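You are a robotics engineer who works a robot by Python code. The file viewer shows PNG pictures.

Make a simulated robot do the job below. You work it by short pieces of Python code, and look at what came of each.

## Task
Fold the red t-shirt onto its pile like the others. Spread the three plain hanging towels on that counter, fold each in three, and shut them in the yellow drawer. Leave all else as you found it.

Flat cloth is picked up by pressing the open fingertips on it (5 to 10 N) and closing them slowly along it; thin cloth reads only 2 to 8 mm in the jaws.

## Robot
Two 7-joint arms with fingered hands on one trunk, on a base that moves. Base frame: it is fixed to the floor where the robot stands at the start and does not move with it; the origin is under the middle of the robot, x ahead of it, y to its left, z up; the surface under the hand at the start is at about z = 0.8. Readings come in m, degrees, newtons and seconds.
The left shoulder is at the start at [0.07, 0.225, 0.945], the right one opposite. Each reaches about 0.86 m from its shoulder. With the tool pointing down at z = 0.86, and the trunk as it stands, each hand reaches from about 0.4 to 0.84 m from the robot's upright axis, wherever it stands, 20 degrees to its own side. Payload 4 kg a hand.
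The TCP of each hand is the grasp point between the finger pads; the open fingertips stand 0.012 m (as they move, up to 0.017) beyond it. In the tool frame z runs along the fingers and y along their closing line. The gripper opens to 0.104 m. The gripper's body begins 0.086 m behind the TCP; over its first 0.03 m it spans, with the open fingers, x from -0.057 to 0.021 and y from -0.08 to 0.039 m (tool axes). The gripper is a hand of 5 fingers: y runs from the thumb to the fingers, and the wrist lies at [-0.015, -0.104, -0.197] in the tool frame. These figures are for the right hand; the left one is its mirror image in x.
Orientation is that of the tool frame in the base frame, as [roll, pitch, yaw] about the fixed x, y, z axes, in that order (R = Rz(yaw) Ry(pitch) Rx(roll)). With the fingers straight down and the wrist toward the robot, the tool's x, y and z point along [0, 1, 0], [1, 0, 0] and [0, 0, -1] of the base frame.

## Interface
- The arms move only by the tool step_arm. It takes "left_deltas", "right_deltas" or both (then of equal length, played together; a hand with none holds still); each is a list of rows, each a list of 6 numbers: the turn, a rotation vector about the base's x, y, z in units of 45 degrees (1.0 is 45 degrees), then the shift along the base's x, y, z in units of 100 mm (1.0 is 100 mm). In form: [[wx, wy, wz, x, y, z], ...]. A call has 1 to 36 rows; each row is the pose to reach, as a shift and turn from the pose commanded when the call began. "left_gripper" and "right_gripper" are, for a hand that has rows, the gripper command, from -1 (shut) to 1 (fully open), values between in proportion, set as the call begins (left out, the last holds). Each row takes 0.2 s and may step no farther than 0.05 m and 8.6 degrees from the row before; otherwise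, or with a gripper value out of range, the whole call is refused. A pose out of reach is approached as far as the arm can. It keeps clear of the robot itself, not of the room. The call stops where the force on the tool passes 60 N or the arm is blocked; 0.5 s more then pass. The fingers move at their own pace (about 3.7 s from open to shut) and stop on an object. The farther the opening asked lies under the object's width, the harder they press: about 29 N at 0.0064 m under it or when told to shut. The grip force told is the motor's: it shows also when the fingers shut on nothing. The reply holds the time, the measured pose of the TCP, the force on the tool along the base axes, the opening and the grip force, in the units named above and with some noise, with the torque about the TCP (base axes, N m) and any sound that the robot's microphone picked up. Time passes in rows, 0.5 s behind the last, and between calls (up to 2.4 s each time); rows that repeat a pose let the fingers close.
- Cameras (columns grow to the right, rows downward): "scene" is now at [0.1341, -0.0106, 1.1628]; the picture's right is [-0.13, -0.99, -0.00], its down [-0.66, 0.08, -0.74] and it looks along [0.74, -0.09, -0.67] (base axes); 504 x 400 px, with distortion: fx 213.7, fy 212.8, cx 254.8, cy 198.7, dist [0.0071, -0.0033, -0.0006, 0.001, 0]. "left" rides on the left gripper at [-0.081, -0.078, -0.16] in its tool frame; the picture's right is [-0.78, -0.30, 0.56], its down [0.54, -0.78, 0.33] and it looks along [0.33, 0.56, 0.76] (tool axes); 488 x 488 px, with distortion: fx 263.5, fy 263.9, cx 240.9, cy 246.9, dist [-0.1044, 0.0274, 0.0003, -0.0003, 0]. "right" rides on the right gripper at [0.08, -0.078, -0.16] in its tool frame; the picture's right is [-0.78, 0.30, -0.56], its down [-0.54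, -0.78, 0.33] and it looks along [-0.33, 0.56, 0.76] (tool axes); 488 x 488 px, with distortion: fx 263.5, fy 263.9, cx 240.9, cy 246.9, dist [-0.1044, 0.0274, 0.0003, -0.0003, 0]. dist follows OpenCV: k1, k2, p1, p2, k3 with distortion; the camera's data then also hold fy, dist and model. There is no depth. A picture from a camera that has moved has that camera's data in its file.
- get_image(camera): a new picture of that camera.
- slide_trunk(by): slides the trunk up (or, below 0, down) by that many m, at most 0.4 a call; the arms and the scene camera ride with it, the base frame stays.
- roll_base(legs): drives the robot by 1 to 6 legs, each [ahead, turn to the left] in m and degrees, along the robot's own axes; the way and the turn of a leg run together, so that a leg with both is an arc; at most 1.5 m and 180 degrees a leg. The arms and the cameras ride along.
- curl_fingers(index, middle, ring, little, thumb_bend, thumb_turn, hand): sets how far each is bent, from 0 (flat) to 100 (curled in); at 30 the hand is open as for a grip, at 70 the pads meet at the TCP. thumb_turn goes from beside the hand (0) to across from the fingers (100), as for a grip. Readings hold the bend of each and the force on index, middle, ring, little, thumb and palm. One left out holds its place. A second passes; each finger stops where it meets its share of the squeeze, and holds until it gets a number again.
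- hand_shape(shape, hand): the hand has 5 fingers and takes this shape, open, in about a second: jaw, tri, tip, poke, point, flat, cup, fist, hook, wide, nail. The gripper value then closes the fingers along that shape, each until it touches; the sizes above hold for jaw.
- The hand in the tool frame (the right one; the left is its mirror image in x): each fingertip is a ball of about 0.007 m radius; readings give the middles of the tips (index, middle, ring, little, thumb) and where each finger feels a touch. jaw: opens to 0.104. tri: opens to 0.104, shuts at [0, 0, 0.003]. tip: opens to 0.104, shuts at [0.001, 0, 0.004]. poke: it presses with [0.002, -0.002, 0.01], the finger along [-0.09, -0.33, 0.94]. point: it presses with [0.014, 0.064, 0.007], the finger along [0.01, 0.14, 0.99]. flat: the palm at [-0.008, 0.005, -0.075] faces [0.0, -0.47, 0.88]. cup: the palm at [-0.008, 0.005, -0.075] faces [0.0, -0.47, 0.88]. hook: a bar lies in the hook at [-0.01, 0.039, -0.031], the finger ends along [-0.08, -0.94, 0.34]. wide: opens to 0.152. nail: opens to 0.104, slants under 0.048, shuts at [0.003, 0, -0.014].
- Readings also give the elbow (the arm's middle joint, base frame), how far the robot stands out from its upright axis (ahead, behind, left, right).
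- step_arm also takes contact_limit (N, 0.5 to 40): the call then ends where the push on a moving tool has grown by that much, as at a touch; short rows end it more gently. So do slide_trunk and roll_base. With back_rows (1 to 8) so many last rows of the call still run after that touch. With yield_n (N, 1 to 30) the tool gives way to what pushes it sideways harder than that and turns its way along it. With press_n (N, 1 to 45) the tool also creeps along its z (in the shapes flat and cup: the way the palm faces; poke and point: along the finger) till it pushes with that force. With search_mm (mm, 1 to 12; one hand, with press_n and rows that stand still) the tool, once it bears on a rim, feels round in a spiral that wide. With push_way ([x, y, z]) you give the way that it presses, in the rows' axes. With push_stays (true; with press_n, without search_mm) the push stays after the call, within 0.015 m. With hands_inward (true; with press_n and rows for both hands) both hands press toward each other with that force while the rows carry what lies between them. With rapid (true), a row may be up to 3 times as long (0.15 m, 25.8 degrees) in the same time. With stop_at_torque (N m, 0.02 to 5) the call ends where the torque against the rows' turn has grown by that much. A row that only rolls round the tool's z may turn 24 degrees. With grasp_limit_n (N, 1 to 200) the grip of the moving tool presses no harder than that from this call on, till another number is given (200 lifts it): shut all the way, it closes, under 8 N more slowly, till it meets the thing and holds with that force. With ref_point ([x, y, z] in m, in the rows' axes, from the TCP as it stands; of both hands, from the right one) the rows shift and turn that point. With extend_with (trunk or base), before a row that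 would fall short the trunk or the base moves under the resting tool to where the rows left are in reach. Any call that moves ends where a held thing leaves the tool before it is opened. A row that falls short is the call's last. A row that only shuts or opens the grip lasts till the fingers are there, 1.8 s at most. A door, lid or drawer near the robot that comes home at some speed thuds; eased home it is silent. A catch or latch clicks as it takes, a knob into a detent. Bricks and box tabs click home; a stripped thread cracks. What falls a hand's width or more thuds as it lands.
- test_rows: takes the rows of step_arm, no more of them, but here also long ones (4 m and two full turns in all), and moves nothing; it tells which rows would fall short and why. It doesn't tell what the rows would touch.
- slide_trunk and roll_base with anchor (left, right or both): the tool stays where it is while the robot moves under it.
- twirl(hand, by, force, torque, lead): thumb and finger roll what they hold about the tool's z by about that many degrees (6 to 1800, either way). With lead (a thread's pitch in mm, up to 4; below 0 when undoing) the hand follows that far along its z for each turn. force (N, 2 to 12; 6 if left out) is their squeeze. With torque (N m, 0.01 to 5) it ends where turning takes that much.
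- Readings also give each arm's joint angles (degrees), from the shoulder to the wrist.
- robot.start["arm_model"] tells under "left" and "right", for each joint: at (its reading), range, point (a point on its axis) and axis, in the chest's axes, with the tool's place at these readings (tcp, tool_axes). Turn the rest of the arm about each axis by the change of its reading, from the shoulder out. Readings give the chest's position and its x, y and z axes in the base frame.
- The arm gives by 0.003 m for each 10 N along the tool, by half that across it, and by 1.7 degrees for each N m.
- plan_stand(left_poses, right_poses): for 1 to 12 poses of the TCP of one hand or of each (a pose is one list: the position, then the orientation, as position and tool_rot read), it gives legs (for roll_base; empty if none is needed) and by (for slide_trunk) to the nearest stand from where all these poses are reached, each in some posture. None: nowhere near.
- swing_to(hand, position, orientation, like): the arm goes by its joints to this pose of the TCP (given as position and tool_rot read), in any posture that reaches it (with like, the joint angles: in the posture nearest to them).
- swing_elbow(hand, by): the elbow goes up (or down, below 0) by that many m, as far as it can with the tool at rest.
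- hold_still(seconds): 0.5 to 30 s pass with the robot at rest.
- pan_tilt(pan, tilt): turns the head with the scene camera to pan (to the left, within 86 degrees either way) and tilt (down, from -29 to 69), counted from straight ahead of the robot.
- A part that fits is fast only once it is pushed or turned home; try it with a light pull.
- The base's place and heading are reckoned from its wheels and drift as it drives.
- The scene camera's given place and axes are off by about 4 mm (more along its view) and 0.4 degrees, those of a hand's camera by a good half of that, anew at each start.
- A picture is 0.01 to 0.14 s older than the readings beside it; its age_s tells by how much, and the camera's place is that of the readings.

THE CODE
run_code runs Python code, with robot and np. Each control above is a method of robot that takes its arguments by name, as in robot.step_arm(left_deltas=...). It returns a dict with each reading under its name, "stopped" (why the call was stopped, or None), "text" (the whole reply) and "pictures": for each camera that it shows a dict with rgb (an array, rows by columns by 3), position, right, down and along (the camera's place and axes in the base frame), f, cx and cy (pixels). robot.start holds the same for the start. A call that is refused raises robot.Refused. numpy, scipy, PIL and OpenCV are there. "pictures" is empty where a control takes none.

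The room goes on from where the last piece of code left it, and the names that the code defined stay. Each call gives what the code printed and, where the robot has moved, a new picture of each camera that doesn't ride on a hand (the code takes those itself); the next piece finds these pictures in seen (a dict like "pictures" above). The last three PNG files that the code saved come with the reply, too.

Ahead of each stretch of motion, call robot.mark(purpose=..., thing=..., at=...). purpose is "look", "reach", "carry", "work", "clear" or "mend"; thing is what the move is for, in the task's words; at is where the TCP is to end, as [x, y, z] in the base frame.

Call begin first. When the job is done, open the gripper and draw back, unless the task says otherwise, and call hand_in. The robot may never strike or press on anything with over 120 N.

Request:
begin()

```text
The code runs in /workdir/runs/start0.
clock: 0.0
left_position: [0.4369, 0.0596, 0.8564]
left_tool_rot: [-179.9, 0.0, 90.0]
left_ft_force: [0.0, 0.0, 0.0]
left_wrist_torque: [0.0, 0.0, 0.0]
left_gripper_width: 0.1036
left_gripper_force: 0.0
left_shape: jaw
left_bend: [30.0, 30.0, 30.0, 30.0, 30.0, 97.0]
left_finger forces: [0.0, 0.1, 0.1, 0.0, 0.0, 0.1]
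left_fingertips: [[-0.0062, 0.0584, 0.0034], [0.0108, 0.0588, 0.004], [0.0282, 0.0601, -0.0004], [0.0427, 0.0582, -0.0199], [-0.0006, -0.0597, 0.002]]
left_joint angles: [105.7, 32.1, -83.1, 127.1, 72.9, -97.0, 92.8]
left_elbow: [0.349, 0.383, 1.026]
right_position: [0.458, -0.3371, 0.8848]
right_tool_rot: [-180.0, 0.0, 90.0]
right_ft_force: [0.0, 0.0, 0.0]
right_wrist_torque: [0.0, 0.0, 0.0]
right_gripper_width: 0.1036
right_gripper_force: 0.1
right_shape: jaw
right_bend: [30.0, 30.0, 30.0, 30.0, 30.0, 97.0]
right_finger forces: [0.0, 0.0, 0.0, 0.1, 0.0, 0.0]
right_fingertips: [[0.0064, 0.058, 0.0034], [-0.0108, 0.0593, 0.004], [-0.0285, 0.0588, 0.0004], [-0.0436, 0.0573, -0.0193], [-0.0006, -0.0594, 0.0023]]
right_joint angles: [55.9, 68.3, -20.2, 123.3, -107.3, 101.2, -141.1]
right_elbow: [0.187, -0.529, 0.889]
trunk travel left (down, up): [-0.44, 0.5]
robot x, y, heading: [-0.0008, -0.0005, -0.2]
stands out: [0.53, 0.27, 0.45, 0.61]
chest position: [0.0002, -0.0, 0.9451]
chest axes: [[1.0, 0.0, -0.0002], [0.0, 1.0, 0.0001], [0.0002, -0.0001, 1.0]]
head pan, tilt: [-7.2, 41.9]
at 0 s; pictures: scene
```

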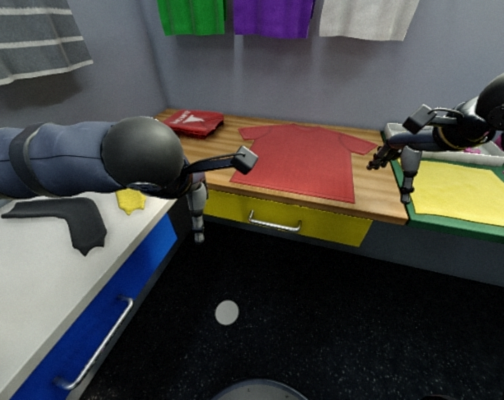

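```python
import numpy as np, cv2, json
from PIL import Image
print(robot.start.keys())
for k,v in robot.start.items():
    if k not in ('pictures','text'): print(k, v)
p=robot.start['pictures']['scene']
print({k:v for k,v in p.items() if k!='rgb'})
def save(p,name,s=2.5):
    im=Image.fromarray(p['rgb'] if isinstance(p,dict) else p)
    im=im.resize((int(im.width*s),int(im.height*s)),Image.LANCZOS); im.save(name)
save(p,'s0.png')
r=robot.get_image(camera='left'); print(r.keys()); 
```

```text
dict_keys(['stopped', 'text', 'clock', 'left_position', 'left_tool_rot', 'left_ft_force', 'left_wrist_torque', 'left_gripper_width', 'left_gripper_force', 'left_shape', 'left_bend', 'left_finger forces', 'left_fingertips', 'left_joint angles', 'left_elbow', 'right_position', 'right_tool_rot', 'right_ft_force', 'right_wrist_torque', 'right_gripper_width', 'right_gripper_force', 'right_shape', 'right_bend', 'right_finger forces', 'right_fingertips', 'right_joint angles', 'right_elbow', 'trunk travel left (down, up)', 'robot x, y, heading', 'stands out', 'chest position', 'chest axes', 'head pan, tilt', 'pictures', 'arm_model'])
stopped None
clock 0.0
left_position [0.4369, 0.0596, 0.8564]
left_tool_rot [-179.9, 0.0, 90.0]
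left_ft_force [0.0, 0.0, 0.0]
left_wrist_torque [0.0, 0.0, 0.0]
left_gripper_width 0.1036
left_gripper_force 0.0
left_shape jaw
left_bend [30.0, 30.0, 30.0, 30.0, 30.0, 97.0]
left_finger forces [0.0, 0.1, 0.1, 0.0, 0.0, 0.1]
left_fingertips [[-0.0062, 0.0584, 0.0034], [0.0108, 0.0588, 0.004], [0.0282, 0.0601, -0.0004], [0.0427, 0.0582, -0.0199], [-0.0006, -0.0597, 0.002]]
left_joint angles [105.7, 32.1, -83.1, 127.1, 72.9, -97.0, 92.8]
left_elbow [0.349, 0.383, 1.026]
right_position [0.458, -0.3371, 0.8848]
right_tool_rot [-180.0, 0.0, 90.0]
right_ft_force [0.0, 0.0, 0.0]
right_wrist_torque [0.0, 0.0, 0.0]
right_gripper_width 0.1036
right_gripper_force 0.1
right_shape jaw
right_bend [30.0, 30.0, 30.0, 30.0, 30.0, 97.0]
right_finger forces [0.0, 0.0, 0.0, 0.1, 0.0, 0.0]
right_fingertips [[0.0064, 0.058, 0.0034], [-0.0108, 0.0593, 0.004], [-0.0285, 0.0588, 0.0004], [-0.0436, 0.0573, -0.0193], [-0.0006, -0.0594, 0.0023]]
right_joint angles [55.9, 68.3, -20.2, 123.3, -107.3, 101.2, -141.1]
right_elbow [0.187, -0.529, 0.889]
trunk travel left (down, up) [-0.44, 0.5]
robot x, y, heading [-0.0008, -0.0005, -0.2]
stands out [0.53, 0.27, 0.45, 0.61]
chest position [0.0002, -0.0, 0.9451]
chest axes [[1.0, 0.0, -0.0002], [0.0, 1.0, 0.0001], [0.0002, -0.0001, 1.0]]
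head pan, tilt [-7.2, 41.9]
arm_model {'left': {'at': [105.7, 32.07, -83.09, 127.05, 72.87, -97.04, 92.8], 'range': [[-66.0, 170.0], [-23.0, 147.0], [-147.0, 147.0], [2.0, 144.0], [-164.0, 164.0], [-115.0, 115.0], [-172.0, 172.0]], 'point': [[0.0699, 0.1551, 0.0001], [0.0699, 0.2251, 0.0001], [0.1506, 0.2777, 0.0228], [0.3485, 0.3835, 0.0809], [0.3561, 0.2835, 0.0945], [0.3324, 0.0745, 0.1089], [0.3655, 0.0746, 0.0649]], 'axis': [[0.0, -1.0, 0.0001], [-0.2708, 0.0001, 0.9626], [-0.8157, -0.531, -0.2294], [0.3304, -0.102, -0.9383], [0.1125, 0.9913, -0.0682], [-0.7982, 0.0493, -0.6003], [-0.6011, -0.0005, 0.7992]], 'slides': [False, False, False, False, False, False, False], 'tcp': [0.4367, 0.0597, -0.0885], 'tool_axes': [[0.0001, 1.0, 0.0007], [1.0, -0.0001, -0.0009], [-0.0009, 0.0007, -1.0]]}, 'right': {'at': [55.94, 68.3, -20.15, 123.31, -107.26, 101.18, -141.07], 'range': [[-66.0, 170.0], [-23.0, 147.0], [-147.0, 147.0], [2.0, 144.0], [-164.0, 164.0], [-115.0, 115.0], [-172.0, 172.0]], 'point': [[0.0699, -0.1549, 0.0001], [0.0699, -0.2249, 0.0001], [0.1002, -0.3169, -0.0204], [0.1868, -0.529, -0.0562], [0.2494, -0.4819, 0.0078], [0.3533, -0.3519, 0.1372], [0.3864, -0.3519, 0.0933]], 'axis': [[0.0, -1.0, 0.0001], [-0.5599, -0.0001, -0.8286], [0.3063, -0.9292, -0.2069], [-0.5299, -0.347, 0.7739], [0.4927, 0.6168, 0.6139], [-0.502, 0.7777, -0.3784], [0.6018, -0.0002, -0.7986]], 'slides': [False, False, False, False, False, False, False], 'tcp': [0.4577, -0.337, -0.06], 'tool_axes': [[-0.0001, 1.0, -0.0003], [1.0, 0.0001, 0.0], [0.0, -0.0003, -1.0]]}}
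{'position': array([ 0.1341, -0.0106,  1.1628]), 'right': array([-1.255e-01, -9.921e-01, -1.000e-04]), 'down': array([-0.6624,  0.0839, -0.7444]), 'along': array([ 0.7385, -0.0934, -0.6677]), 'f': 213.7, 'cx': 254.8, 'cy': 198.7, 'fy': 212.8, 'dist': array([ 0.0071, -0.0033, -0.0006,  0.001 ,  0.    ]), 'model': 'radial', 'age_s': 0.022}
dict_keys(['stopped', 'text', 'taken', 'pictures'])
at 0 s; pictures: s0.png
```

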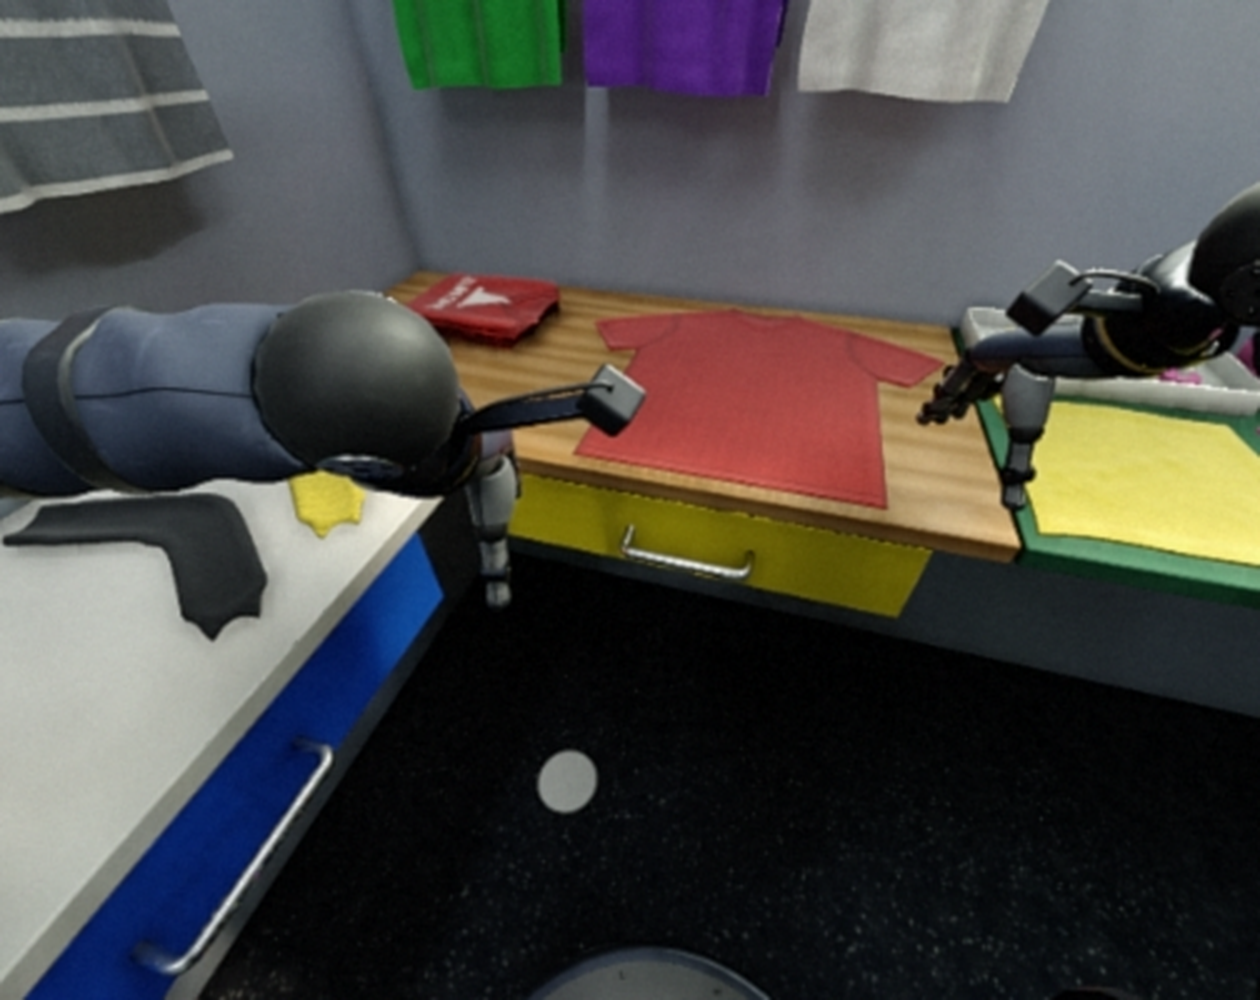

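```python
L0=robot.get_image(camera='left')['pictures']['left']; R0=robot.get_image(camera='right')['pictures']['right']
S0=robot.start['pictures']['scene']
save(L0,'l.png',2); save(R0,'r.png',2)
for p in (L0,R0): print({k:v for k,v in p.items() if k!='rgb'})
```

```text
{'position': array([ 0.358 , -0.0214,  1.0164]), 'right': array([-0.2971, -0.7754, -0.5573]), 'down': array([-0.7764,  0.5358, -0.3317]), 'along': array([ 0.5558,  0.3341, -0.7612]), 'f': 263.5, 'cx': 240.9, 'cy': 246.9, 'fy': 263.9, 'dist': array([-0.1044,  0.0274,  0.0003, -0.0003,  0.    ]), 'model': 'radial', 'age_s': 0.024}
{'position': array([ 0.3799, -0.257 ,  1.0444]), 'right': array([ 0.295 , -0.7763,  0.5571]), 'down': array([-0.7771, -0.5342, -0.3327]), 'along': array([ 0.5558, -0.3348, -0.7609]), 'f': 263.5, 'cx': 240.9, 'cy': 246.9, 'fy': 263.9, 'dist': array([-0.1044,  0.0274,  0.0003, -0.0003,  0.    ]), 'model': 'radial', 'age_s': 0.041}
at 0 s; pictures: l.png, r.png
```

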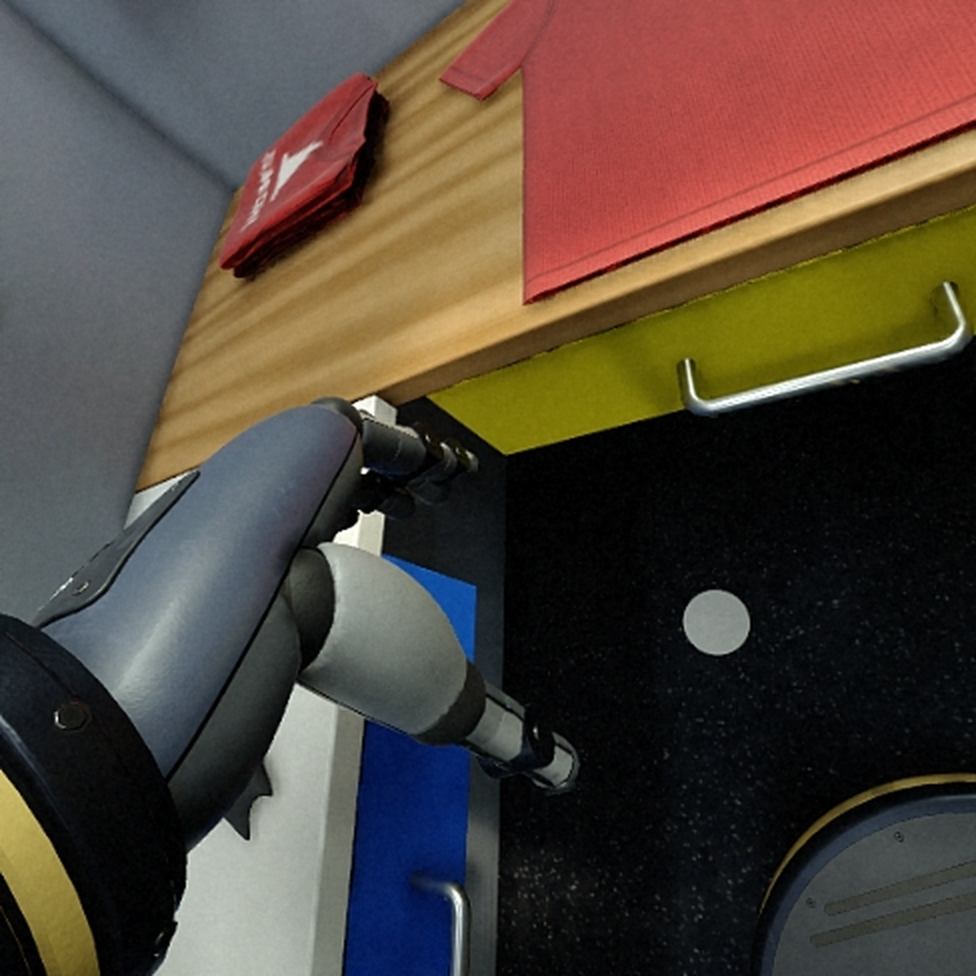

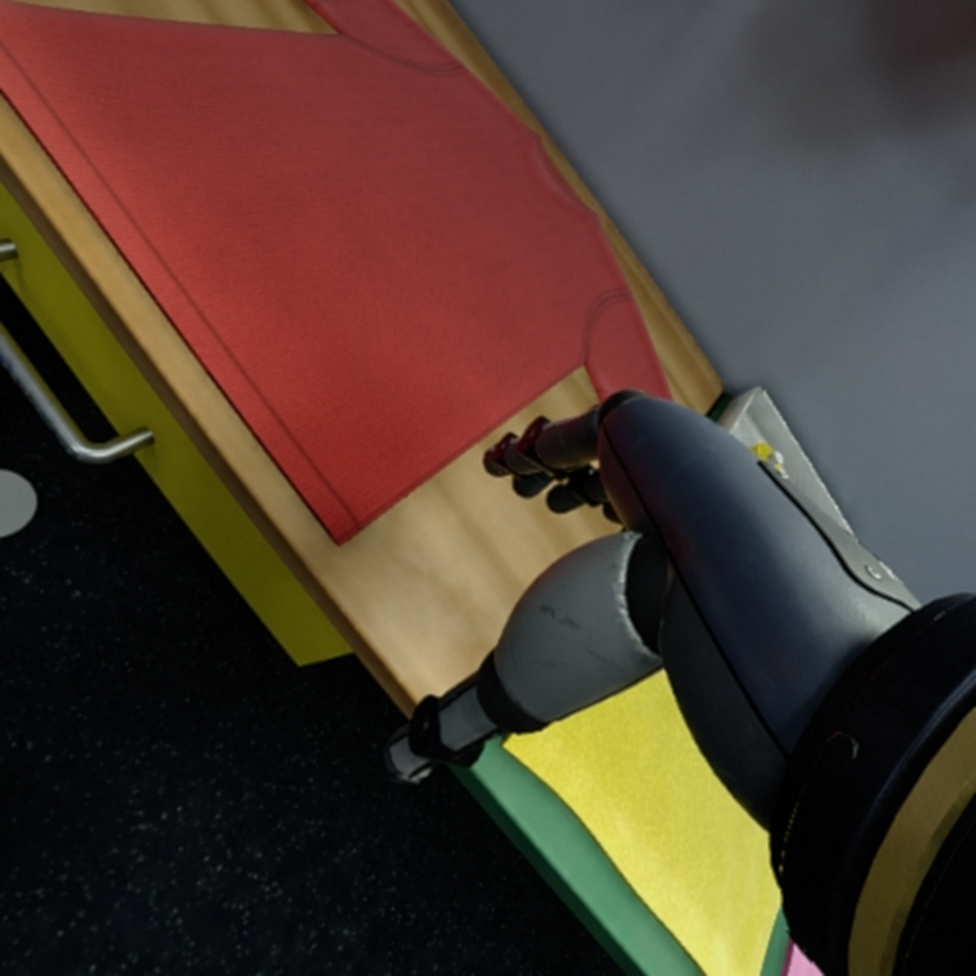

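```python
def K(p): return np.array([[p['f'],0,p['cx']],[0,p.get('fy',p['f']),p['cy']],[0,0,1.]])
def Rm(p): return np.stack([p['right'],p['down'],p['along']],0)
def ray(p,u,v):
    n=cv2.undistortPointsIter(np.array([[[u,v]]],float),K(p),np.array(p['dist'],float),None,None,(3,50,1e-9))[0,0]
    d=Rm(p).T@np.array([n[0],n[1],1.]); return np.array(p['position']),d/np.linalg.norm(d)
def onz(p,u,v,z):
    o,d=ray(p,u,v); return o+d*(z-o[2])/d[2]
def proj(p,P):
    P=np.atleast_2d(P).astype(float)
    c=(P-p['position'])@Rm(p).T
    uv,_=cv2.projectPoints(c.reshape(-1,1,3),np.zeros(3),np.zeros(3),K(p),np.array(p['dist'],float))
    return uv.reshape(-1,2)
def tri(*obs):
    A=np.zeros((3,3));b=np.zeros(3);rs=[]
    for p,u,v in obs:
        o,d=ray(p,u,v);M=np.eye(3)-np.outer(d,d);A+=M;b+=M@o;rs.append((o,M))
    X=np.linalg.solve(A,b); return X,[round(float(np.linalg.norm(M@(X-o))),4) for o,M in rs]
np.set_printoptions(precision=4,suppress=True,linewidth=150)
print(tri((S0,575/2.5,454/2.5),(L0,524/2,304/2)))
print(tri((S0,887/2.5,508/2.5),(R0,340/2,545/2)))
print(tri((S0,629/2.5,527/2.5),(L0,688/2,362/2),(R0,12/2,250/2)))
print(tri((S0,750/2.5,553/2.5),(L0,948/2,286/2),(R0,150/2,438/2)))
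robot.mark(purpose='look',thing='hanging towels',at=[0.4369,0.0596,0.8564])
r=robot.pan_tilt(pan=-7,tilt=5)
S1=robot.get_image(camera='scene')['pictures']['scene']; save(S1,'s1.png')
```

```text
(array([ 0.5851, -0.0012,  0.8241]), [0.0014, 0.0014])
(array([ 0.4818, -0.3012,  0.8051]), [0.0008, 0.0008])
(array([ 0.5696, -0.058 ,  0.7197]), [0.0027, 0.0018, 0.001])
(array([ 0.5138, -0.1865,  0.7195]), [0.0019, 0.0011, 0.0009])
at 1 s; pictures: scene, s1.png
```

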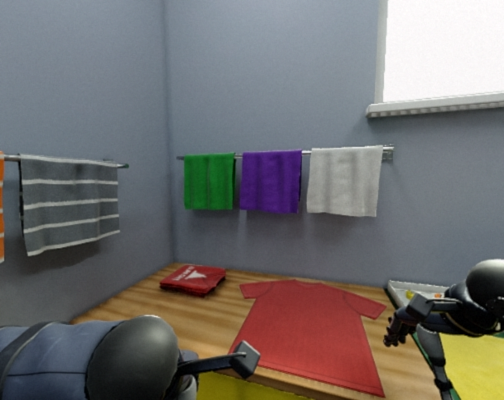

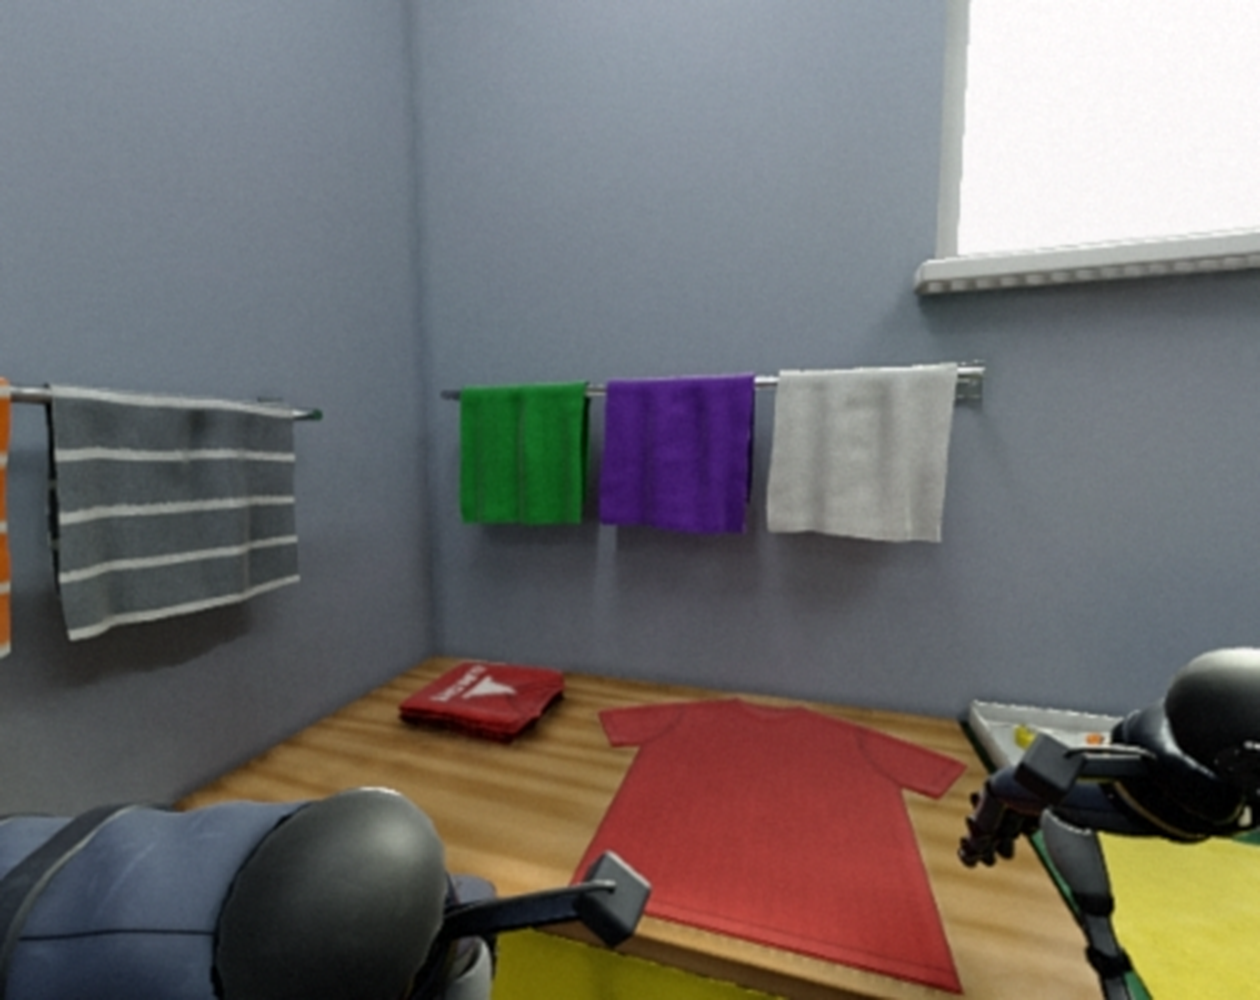

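```python
robot.pan_tilt(pan=55,tilt=25)
S2=robot.get_image(camera='scene')['pictures']['scene']; save(S2,'s2.png',2)
robot.pan_tilt(pan=-60,tilt=30)
S3=robot.get_image(camera='scene')['pictures']['scene']; save(S3,'s3.png',2)
```

```text
at 5 s; pictures: scene, s2.png, s3.png
```

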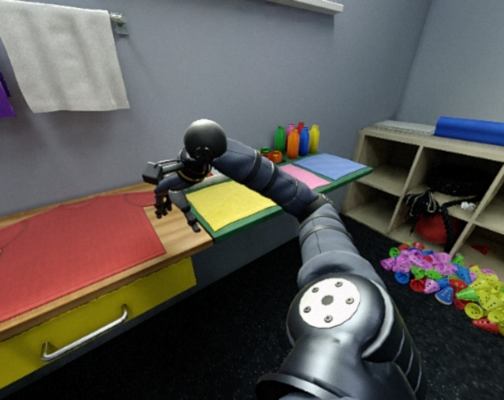

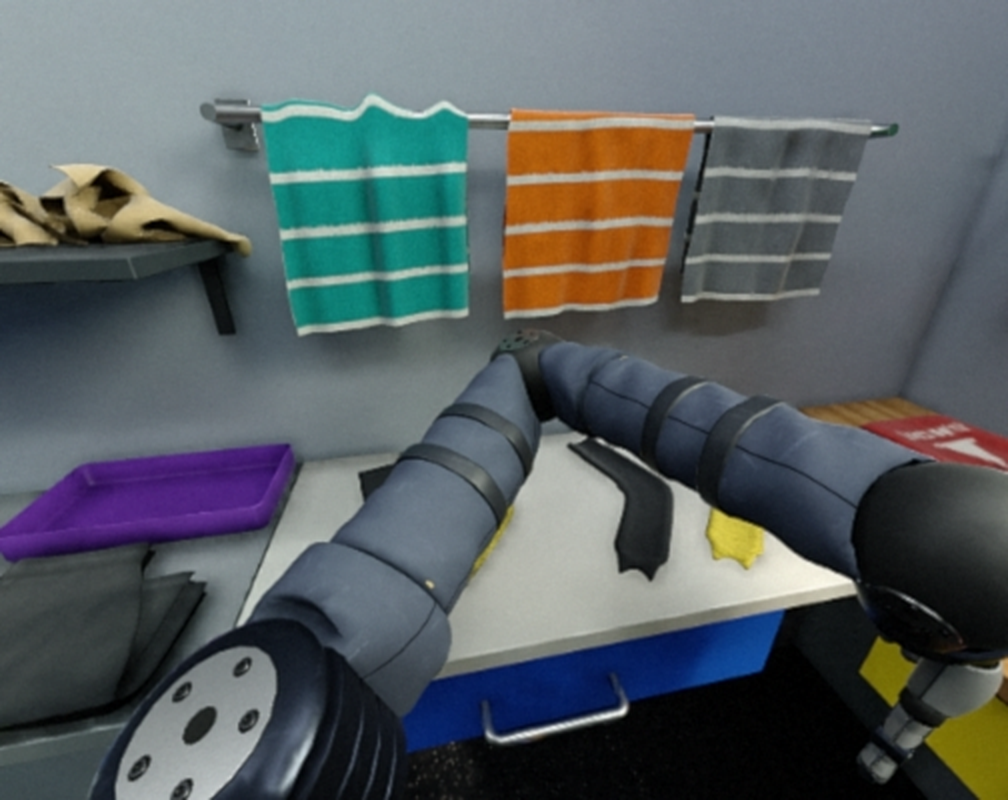

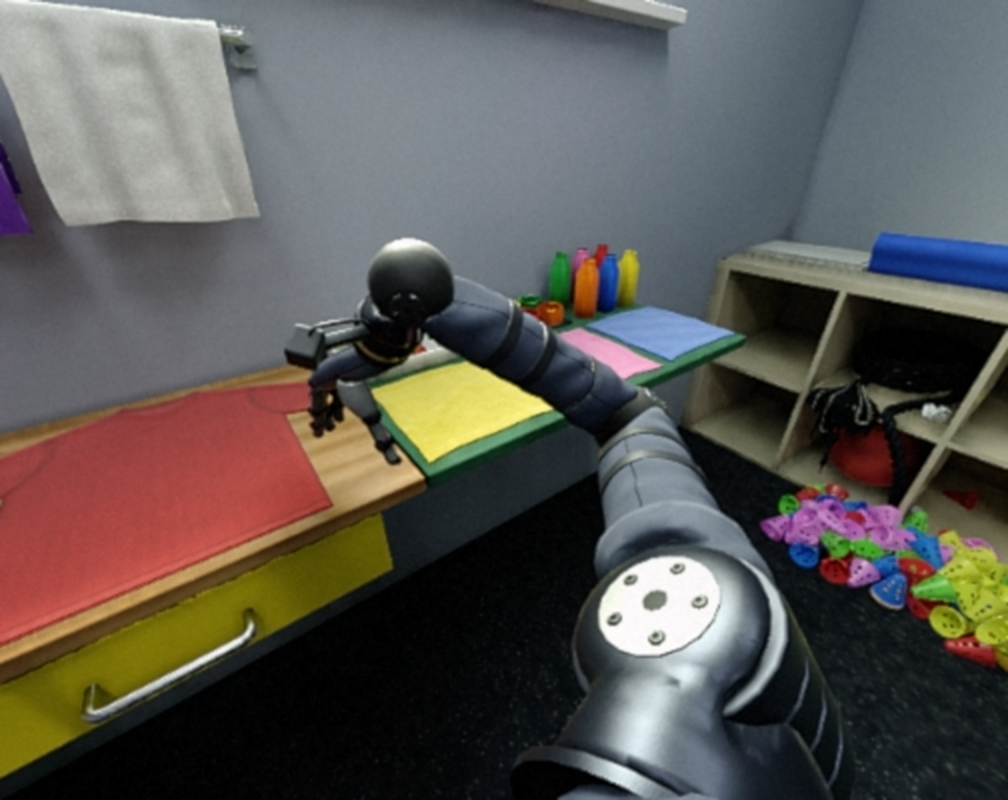

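```python
def topview(p,z,x0,x1,y0,y1,res=0.001,grid=0.05,F=None):
    # image: up = +x, left = +y ; F optional (origin, angle) frame
    xs=np.arange(x1,x0,-res); ys=np.arange(y1,y0,-res)
    X,Y=np.meshgrid(xs,ys,indexing='ij')
    P=np.stack([X.ravel(),Y.ravel(),np.full(X.size,z)],1)
    if F is not None: P=F(P)
    c=(P-p['position'])@Rm(p).T
    zc=np.maximum(c[:,2],1e-3); a=c[:,0]/zc; b=c[:,1]/zc; r2=a*a+b*b
    k1,k2,p1,p2,k3=p['dist']
    f=1+k1*r2+k2*r2**2+k3*r2**3
    u=p['f']*(a*f+2*p1*a*b+p2*(r2+2*a*a))+p['cx']; v=p.get('fy',p['f'])*(b*f+p1*(r2+2*b*b)+2*p2*a*b)+p['cy']
    bad=(c[:,2]<0.02)|(r2>3.5); u[bad]=-10
    im=cv2.remap(p['rgb'],u.reshape(X.shape).astype(np.float32),v.reshape(X.shape).astype(np.float32),cv2.INTER_CUBIC)
    im=np.ascontiguousarray(im)
    if grid:
        ov=im.copy()
        for x in np.arange(np.ceil(x0/grid)*grid,x1,grid):
            i=int(round((x1-x)/res)); cv2.line(ov,(0,i),(im.shape[1],i),(255,255,255),1)
        for y in np.arange(np.ceil(y0/grid)*grid,y1,grid):
            j=int(round((y1-y)/res)); cv2.line(ov,(j,0),(j,im.shape[0]),(255,255,255),1)
        im=cv2.addWeighted(im,0.75,ov,0.25,0)
        for x in np.arange(np.ceil(x0/grid)*grid,x1,grid):
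            i=int(round((x1-x)/res)); cv2.putText(im,'%.2f'%x,(2,i-2),0,0.4,(0,255,255),1)
        for y in np.arange(np.ceil(y0/grid)*grid,y1,grid):
            j=int(round((y1-y)/res)); cv2.putText(im,'%.2f'%y,(j+2,12),0,0.38,(0,255,255),1)
    return im
for n,p in (('a',S0),('b',L0),('c',R0)):
    Image.fromarray(topview(p,0.80,0.3,1.3,-0.65,0.65)).save(f't{n}.png')
```

```text
at 5 s; pictures: ta.png, tb.png, tc.png
```

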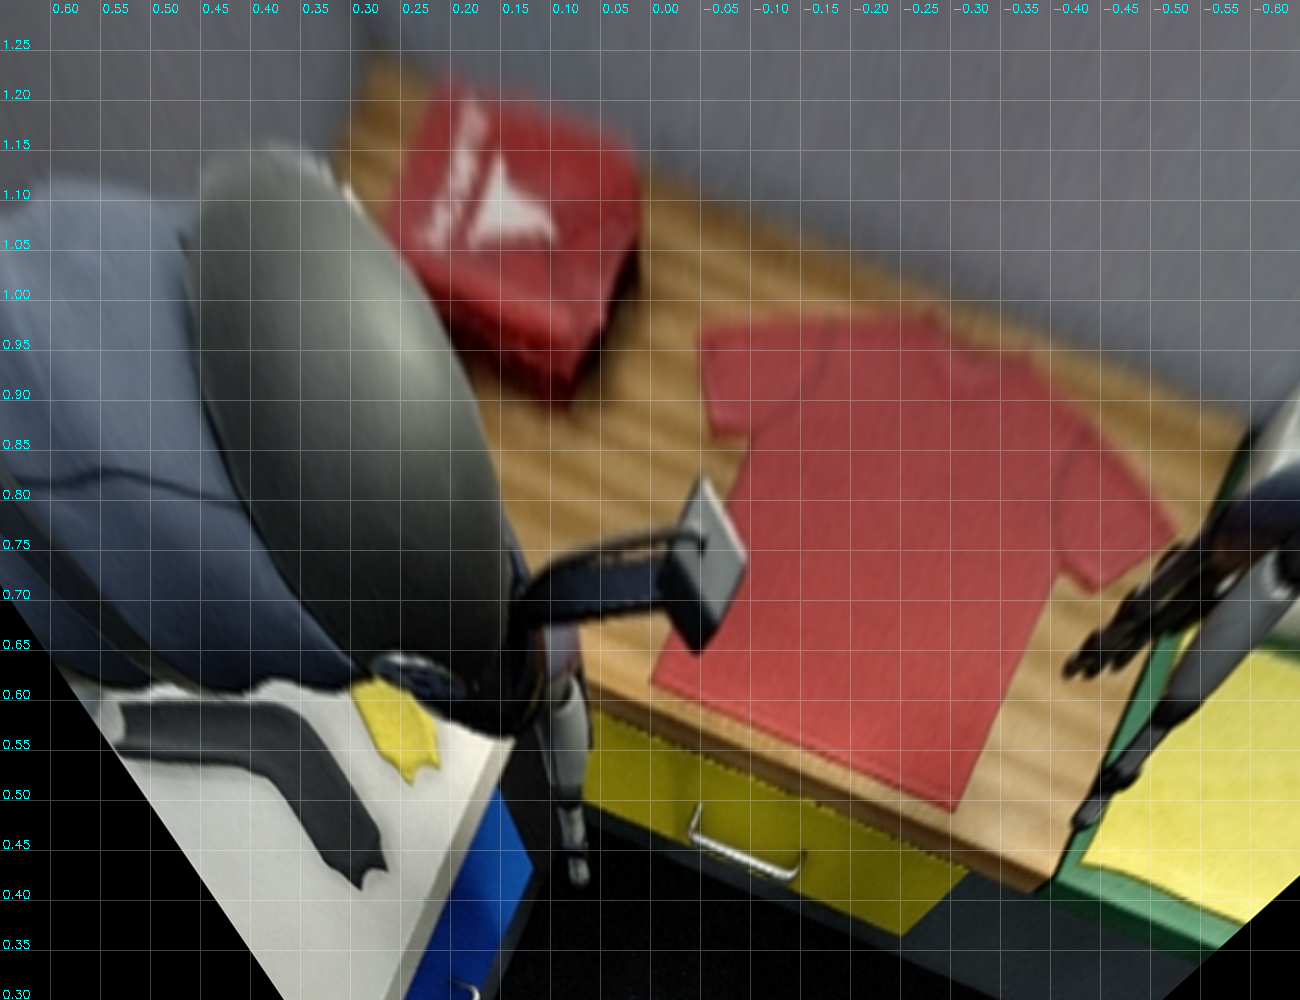

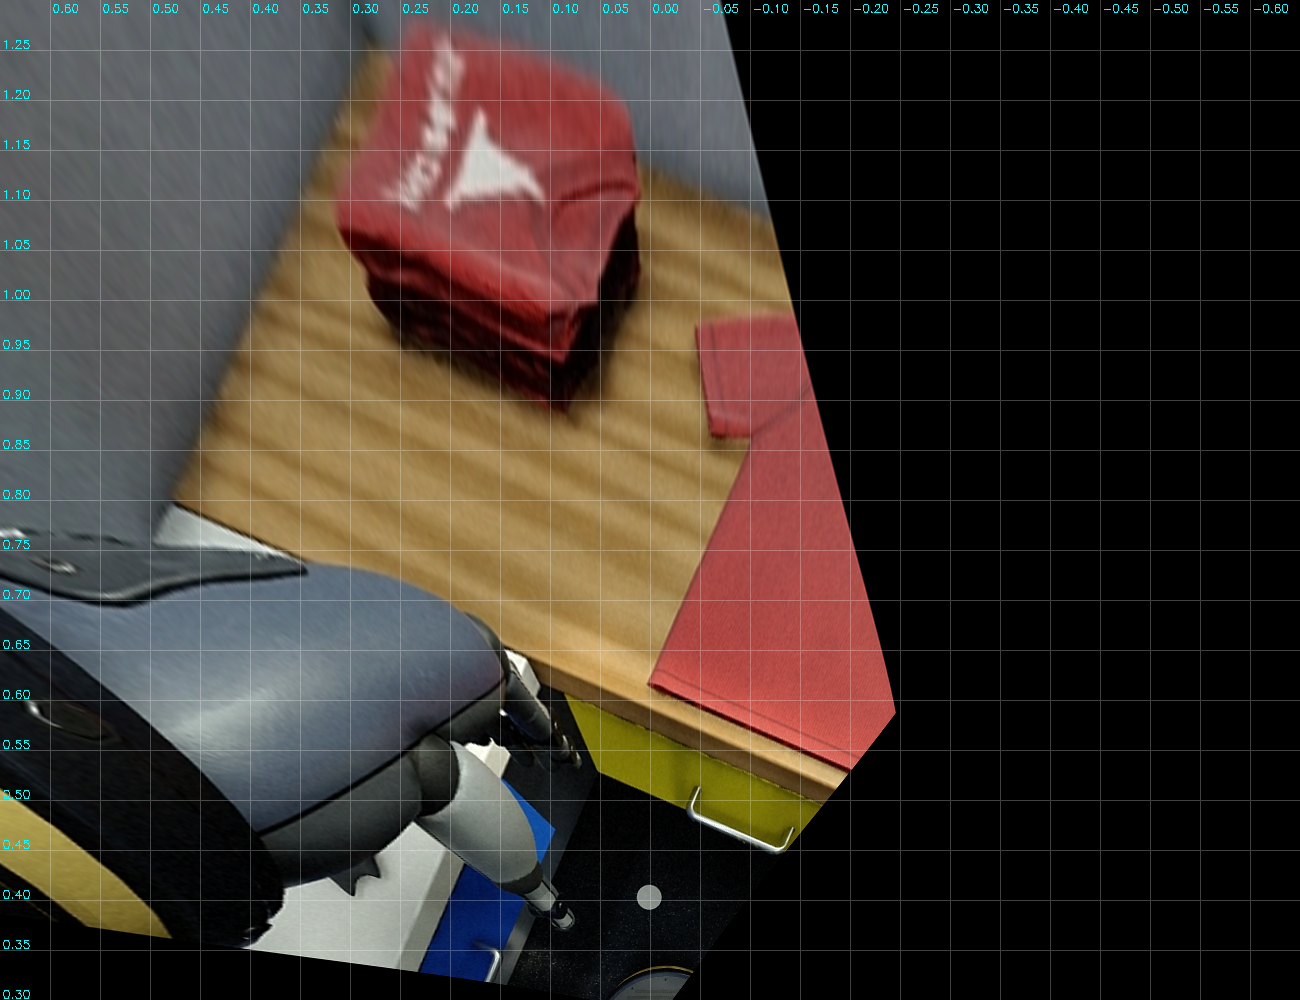

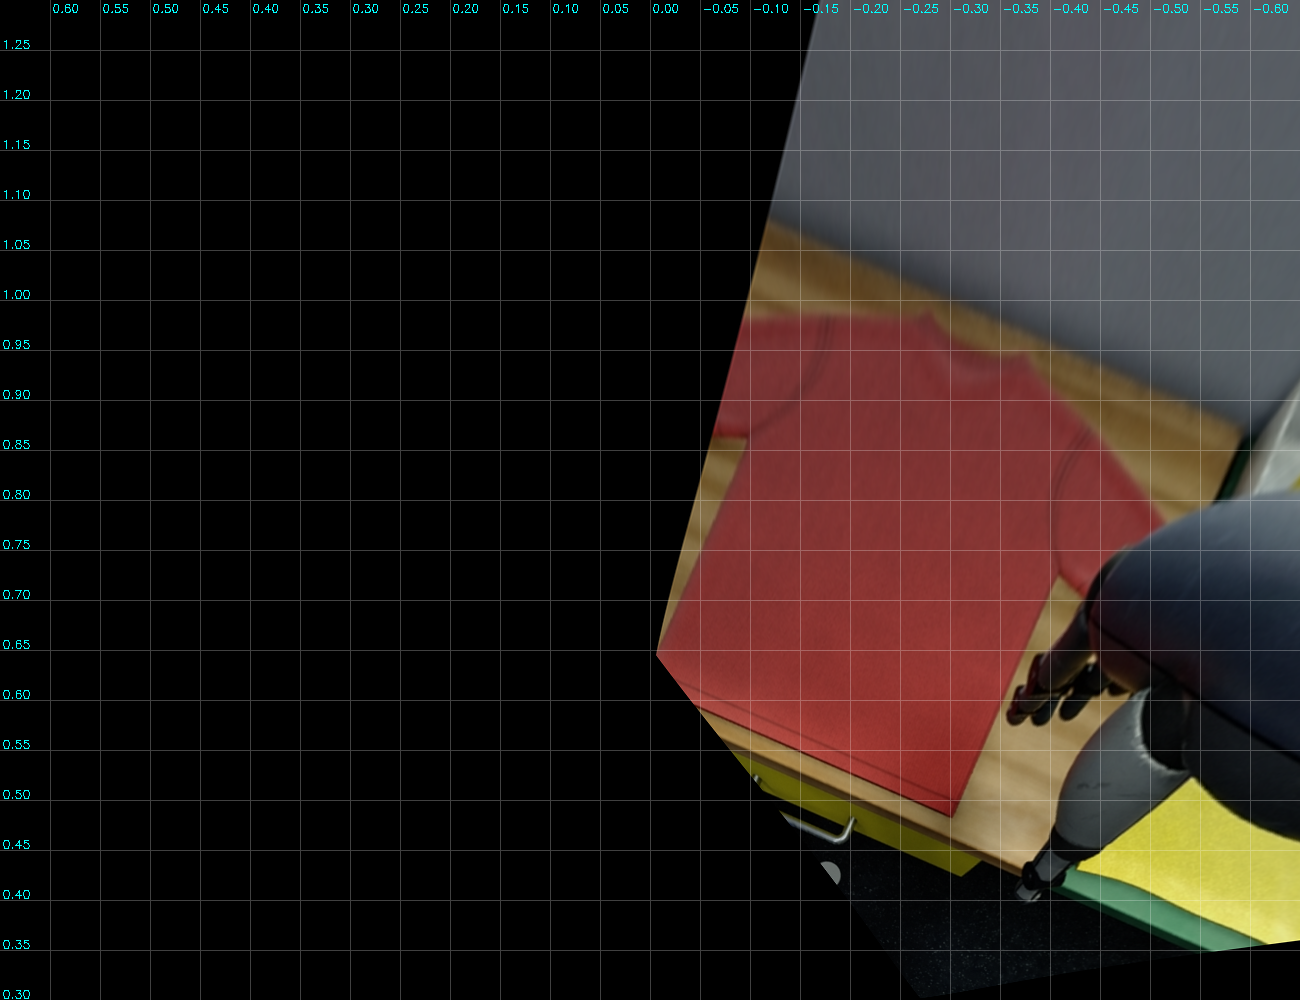

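```python
from scipy.spatial.transform import Rotation as Rot
TH=np.radians(-23.2); ORG=np.zeros(3)
def Rz(t): return np.array([[np.cos(t),-np.sin(t),0],[np.sin(t),np.cos(t),0],[0,0,1.]])
def W(c): return np.asarray(c,float)@Rz(TH).T+ORG     # counter -> base
def C(w): return (np.asarray(w,float)-ORG)@Rz(TH)     # base -> counter
X,e=tri((S0,567/2.5,781/2.5),(L0,716/2,622/2)); print('disc',C(X),e)
print('disc on floor',C(onz(S0,567/2.5,781/2.5,0)),C(onz(L0,716/2,622/2,0)),C(onz(R0,3/2,503/2,0)))
print('handle',C([0.5696,-0.058,0.7197]),C([0.5138,-0.1865,0.7195]))
def ona(p,u,v,a):
    o,d=ray(p,u,v); o=C(o); d=d@Rz(TH); return o+d*(a-o[0])/d[0]
for nm,pts in dict(green=[(462,387),(587,383),(462,522),(581,523)],purple=[(608,380),(754,374),(601,523),(744,532)],white=[(780,371),(956,364),(768,531),(941,541)],brk=[(975,380)]).items():
    print(nm,[ona(S1,u/2.5,v/2.5,0.96).round(3) for u,v in pts])
def crop(p,u0,v0,u1,v1,s,name):
    im=Image.fromarray(p['rgb'][v0:v1,u0:u1]); im.resize((int(im.width*s),int(im.height*s)),Image.BICUBIC).save(name)
crop(L0,95,20,215,150,8,'c1.png'); crop(S1,145,250,245,310,10,'c2.png'); crop(S1,165,130,405,230,5,'c3.png')
```

```text
disc [0.4845 0.2929 0.0316] [0.0023, 0.0023]
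disc on floor [0.495  0.2975 0.    ] [0.4887 0.3007 0.    ] [0.5038 0.2971 0.    ]
handle [0.5464 0.1711 0.7197] [0.5457 0.031  0.7195]
green [array([0.96 , 0.602, 1.332]), array([0.96 , 0.369, 1.331]), array([0.96 , 0.61 , 1.093]), array([0.96 , 0.381, 1.1  ])]
purple [array([0.96 , 0.333, 1.335]), array([0.96 , 0.103, 1.335]), array([0.96 , 0.346, 1.102]), array([0.96 , 0.113, 1.097])]
white [array([0.96 , 0.066, 1.338]), array([ 0.96 , -0.162,  1.338]), array([0.96 , 0.078, 1.1  ]), array([ 0.96 , -0.155,  1.095])]
brk [array([ 0.96 , -0.186,  1.315])]
at 5 s; pictures: c1.png, c2.png, c3.png
```

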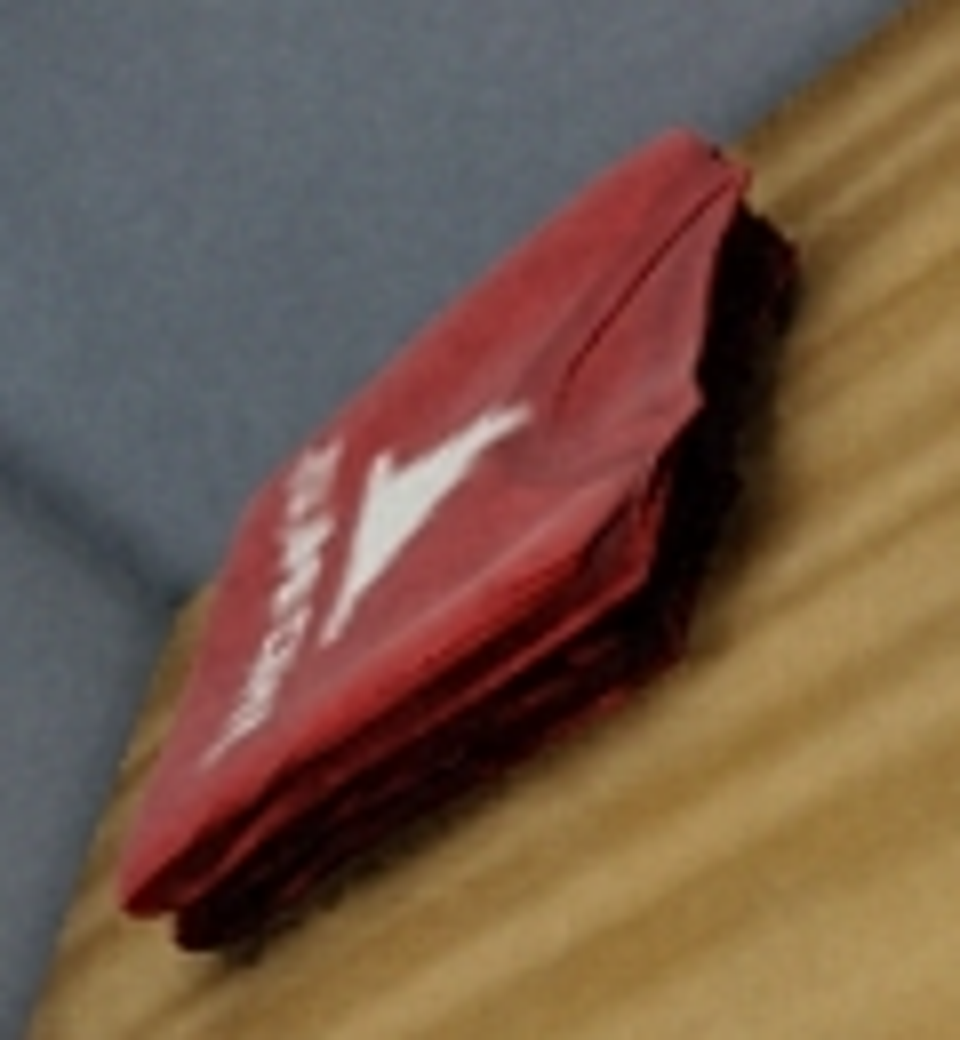

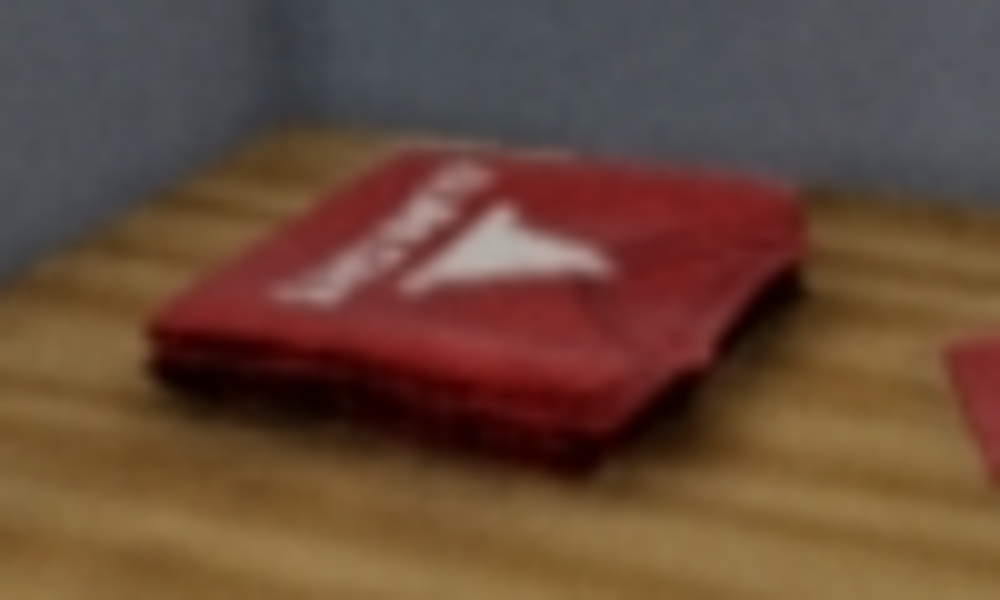

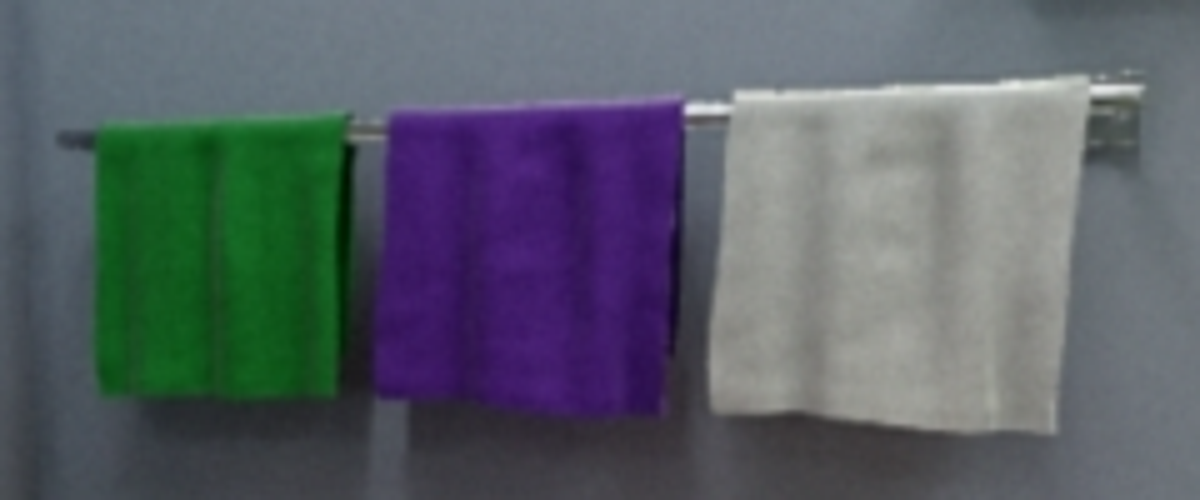

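```python
print('floor edge left',C(onz(L0,503/2,700/2,0)),C(onz(L0,505/2,460/2,0)),' back',C(onz(S0,1100/2.5,690/2.5,0)))
print('base rim',onz(S0,650/2.5,948/2.5,0.25),onz(L0,930/2,777/2,0.25),onz(L0,760/2,930/2,0.25))
from scipy.optimize import least_squares
AM=robot.start['arm_model']
def fk(h,q):
    m=AM[h]; R=np.eye(3); t=np.zeros(3); pts=[]
    for i in range(7):
        p=np.array(m['point'][i]); ax=np.array(m['axis'][i]); ax=ax/np.linalg.norm(ax)
        pts.append(R@p+t)
        Ri=Rot.from_rotvec(ax*np.radians(q[i]-m['at'][i])).as_matrix()
        t=R@(p-Ri@p)+t; R=R@Ri
    return R@np.array(m['tcp'])+t, R@np.array(m['tool_axes']).T, np.array(pts)
R0m=np.array([[0,1,0],[1,0,0],[0,0,-1.]])
def ori(yaw=0,pitch=0,roll=0):
    # yaw about z; pitch>0: fingers lean ahead (along hand's heading); roll>0: fingers lean to the hand's left
    return Rz(np.radians(yaw))@Rot.from_euler('x',roll,degrees=True).as_matrix()@Rot.from_euler('y',-pitch,degrees=True).as_matrix()@R0m
print(ori(0,30)[:,2],ori(0,0,30)[:,2])
def ik(h,p,R,q0):
    rg=np.array(AM[h]['range']); mid=rg.mean(1); half=(rg[:,1]-rg[:,0])/2
    def f(q):
        P,Q,_=fk(h,q)
        return np.r_[(P-p)*1000,Rot.from_matrix(Q@R.T).as_rotvec()*200,1.5*((q-mid)/half)**4]
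    s=least_squares(f,np.clip(q0,rg[:,0]+1,rg[:,1]-1),bounds=(rg[:,0],rg[:,1]),max_nfev=60)
    e=np.linalg.norm(s.fun[:6]); mg=np.min(np.minimum(s.x-rg[:,0],rg[:,1]-s.x))
    return s.x,e,mg
def chk(h,pc,Rc,stand,q0=None):
    a,b,hd,zc=stand; Q=Rz(np.radians(hd))
    p=Q.T@(np.array(pc)-[a,b,zc]); q,e,mg=ik(h,p,Q.T@Rc,np.array(AM[h]['at']) if q0 is None else q0)
    el=Q@fk(h,q)[2][3]+[a,b,zc]
    return f'{h[0]} {np.round(pc,2)} err {e:.1f} marg {mg:.0f} q {q.round(0)} elbow {el.round(2)}'
st=(0.25,0.07,0,1.12)
for h,pc,o in [('left',(0.88,0.30,0.812),(-70,0)),('left',(0.88,0.02,0.83),(-70,-30)),('left',(0.88,0.30,0.812),(0,0)),('left',(0.88,0.02,0.83),(0,0,40)),
   ('right',(0.59,0.215,0.812),(90,0)),('right',(0.59,0.215,0.812),(45,0)),('right',(0.59,0.215,0.812),(0,0)),('right',(0.59,0.11,0.83),(90,30)),('left',(0.59,0.215,0.812),(-60,0)),
   ('right',(0.88,0.30,0.812),(70,0)),('right',(0.965,0.02,0.812),(30,0)),('right',(0.6,0.02,0.83),(30,30)),('left',(0.87,0.44,0.86),(45,0)),('right',(0.87,0.44,0.86),(80,45))]:
    print(o,chk(h,pc,ori(*o),st))
```

```text
floor edge left [0.3526 0.7498 0.    ] [0.9224 0.7562 0.    ]  back [ 1.0214 -0.8125  0.    ]
base rim [ 0.257  -0.0428  0.25  ] [ 0.2662 -0.0596  0.25  ] [0.1831 0.184  0.25  ]
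[ 0.5    0.    -0.866] [ 0.     0.5   -0.866]
(-70, 0) l [0.88 0.3  0.81] err 0.0 marg 46 q [ 63.  40. -60.  65.  96. -69. -55.] elbow [0.56 0.49 1.01]
(-70, -30) l [0.88 0.02 0.83] err 1.8 marg 2 q [ 83. -21. -82.   9.  83. -79. -40.] elbow [0.62 0.16 1.08]
(0, 0) l [0.88 0.3  0.81] err 0.0 marg 51 q [ 65.  46. -73.  93.  44. -64.  52.] elbow [0.54 0.52 1.02]
(0, 0, 40) l [0.88 0.02 0.83] err 0.0 marg 3 q [ 75. -20. -93.  41.  28. -94.  50.] elbow [0.61 0.16 1.04]
(90, 0) r [0.59 0.22 0.81] err 0.0 marg 19 q [  98.    4. -118.  109. -109.   27. -153.] elbow [ 0.65 -0.16  1.16]
(45, 0) r [0.59 0.22 0.81] err 0.0 marg 23 q [  84.    2. -107.  117. -141.   69.  -96.] elbow [ 0.65 -0.15  1.08]
(0, 0) r [0.59 0.22 0.81] err 0.0 marg 8 q [  90.  -15. -110.  108. -127.   94.  -51.] elbow [ 0.63 -0.05  1.11]
(90, 30) r [0.59 0.11 0.83] err 0.0 marg 21 q [  85.   40. -120.  123. -143.   -2. -151.] elbow [ 0.58 -0.36  1.09]
(-60, 0) l [0.59 0.22 0.81] err 0.0 marg 4 q [ 41.  68. -64. 140.  57. -53.  10.] elbow [0.42 0.59 1.02]
(70, 0) r [0.88 0.3  0.81] err 50.2 marg 0 q [  87.  -13. -113.   50.  -90.   29. -172.] elbow [ 0.64 -0.06  1.1 ]
(30, 0) r [0.96 0.02 0.81] err 0.0 marg 8 q [  84.   16. -101.   56.  -97.   40. -164.] elbow [ 0.64 -0.23  1.08]
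(30, 30) r [0.6  0.02 0.83] err 31.3 marg 0 q [ -18.   28.  -24.  144. -164.   48. -172.] elbow [ 0.25 -0.3   0.83]
(45, 0) l [0.87 0.44 0.86] err 0.0 marg 34 q [ 82.  54. -90.  91.  48. -81.  88.] elbow [0.53 0.55 1.09]
(80, 45) r [0.87 0.44 0.86] err 38.1 marg 0 q [  72.  -23. -102.   25. -164.  -25. -116.] elbow [ 0.6  -0.01  1.02]
at 5 s; pictures: none, as the robot has not moved
```

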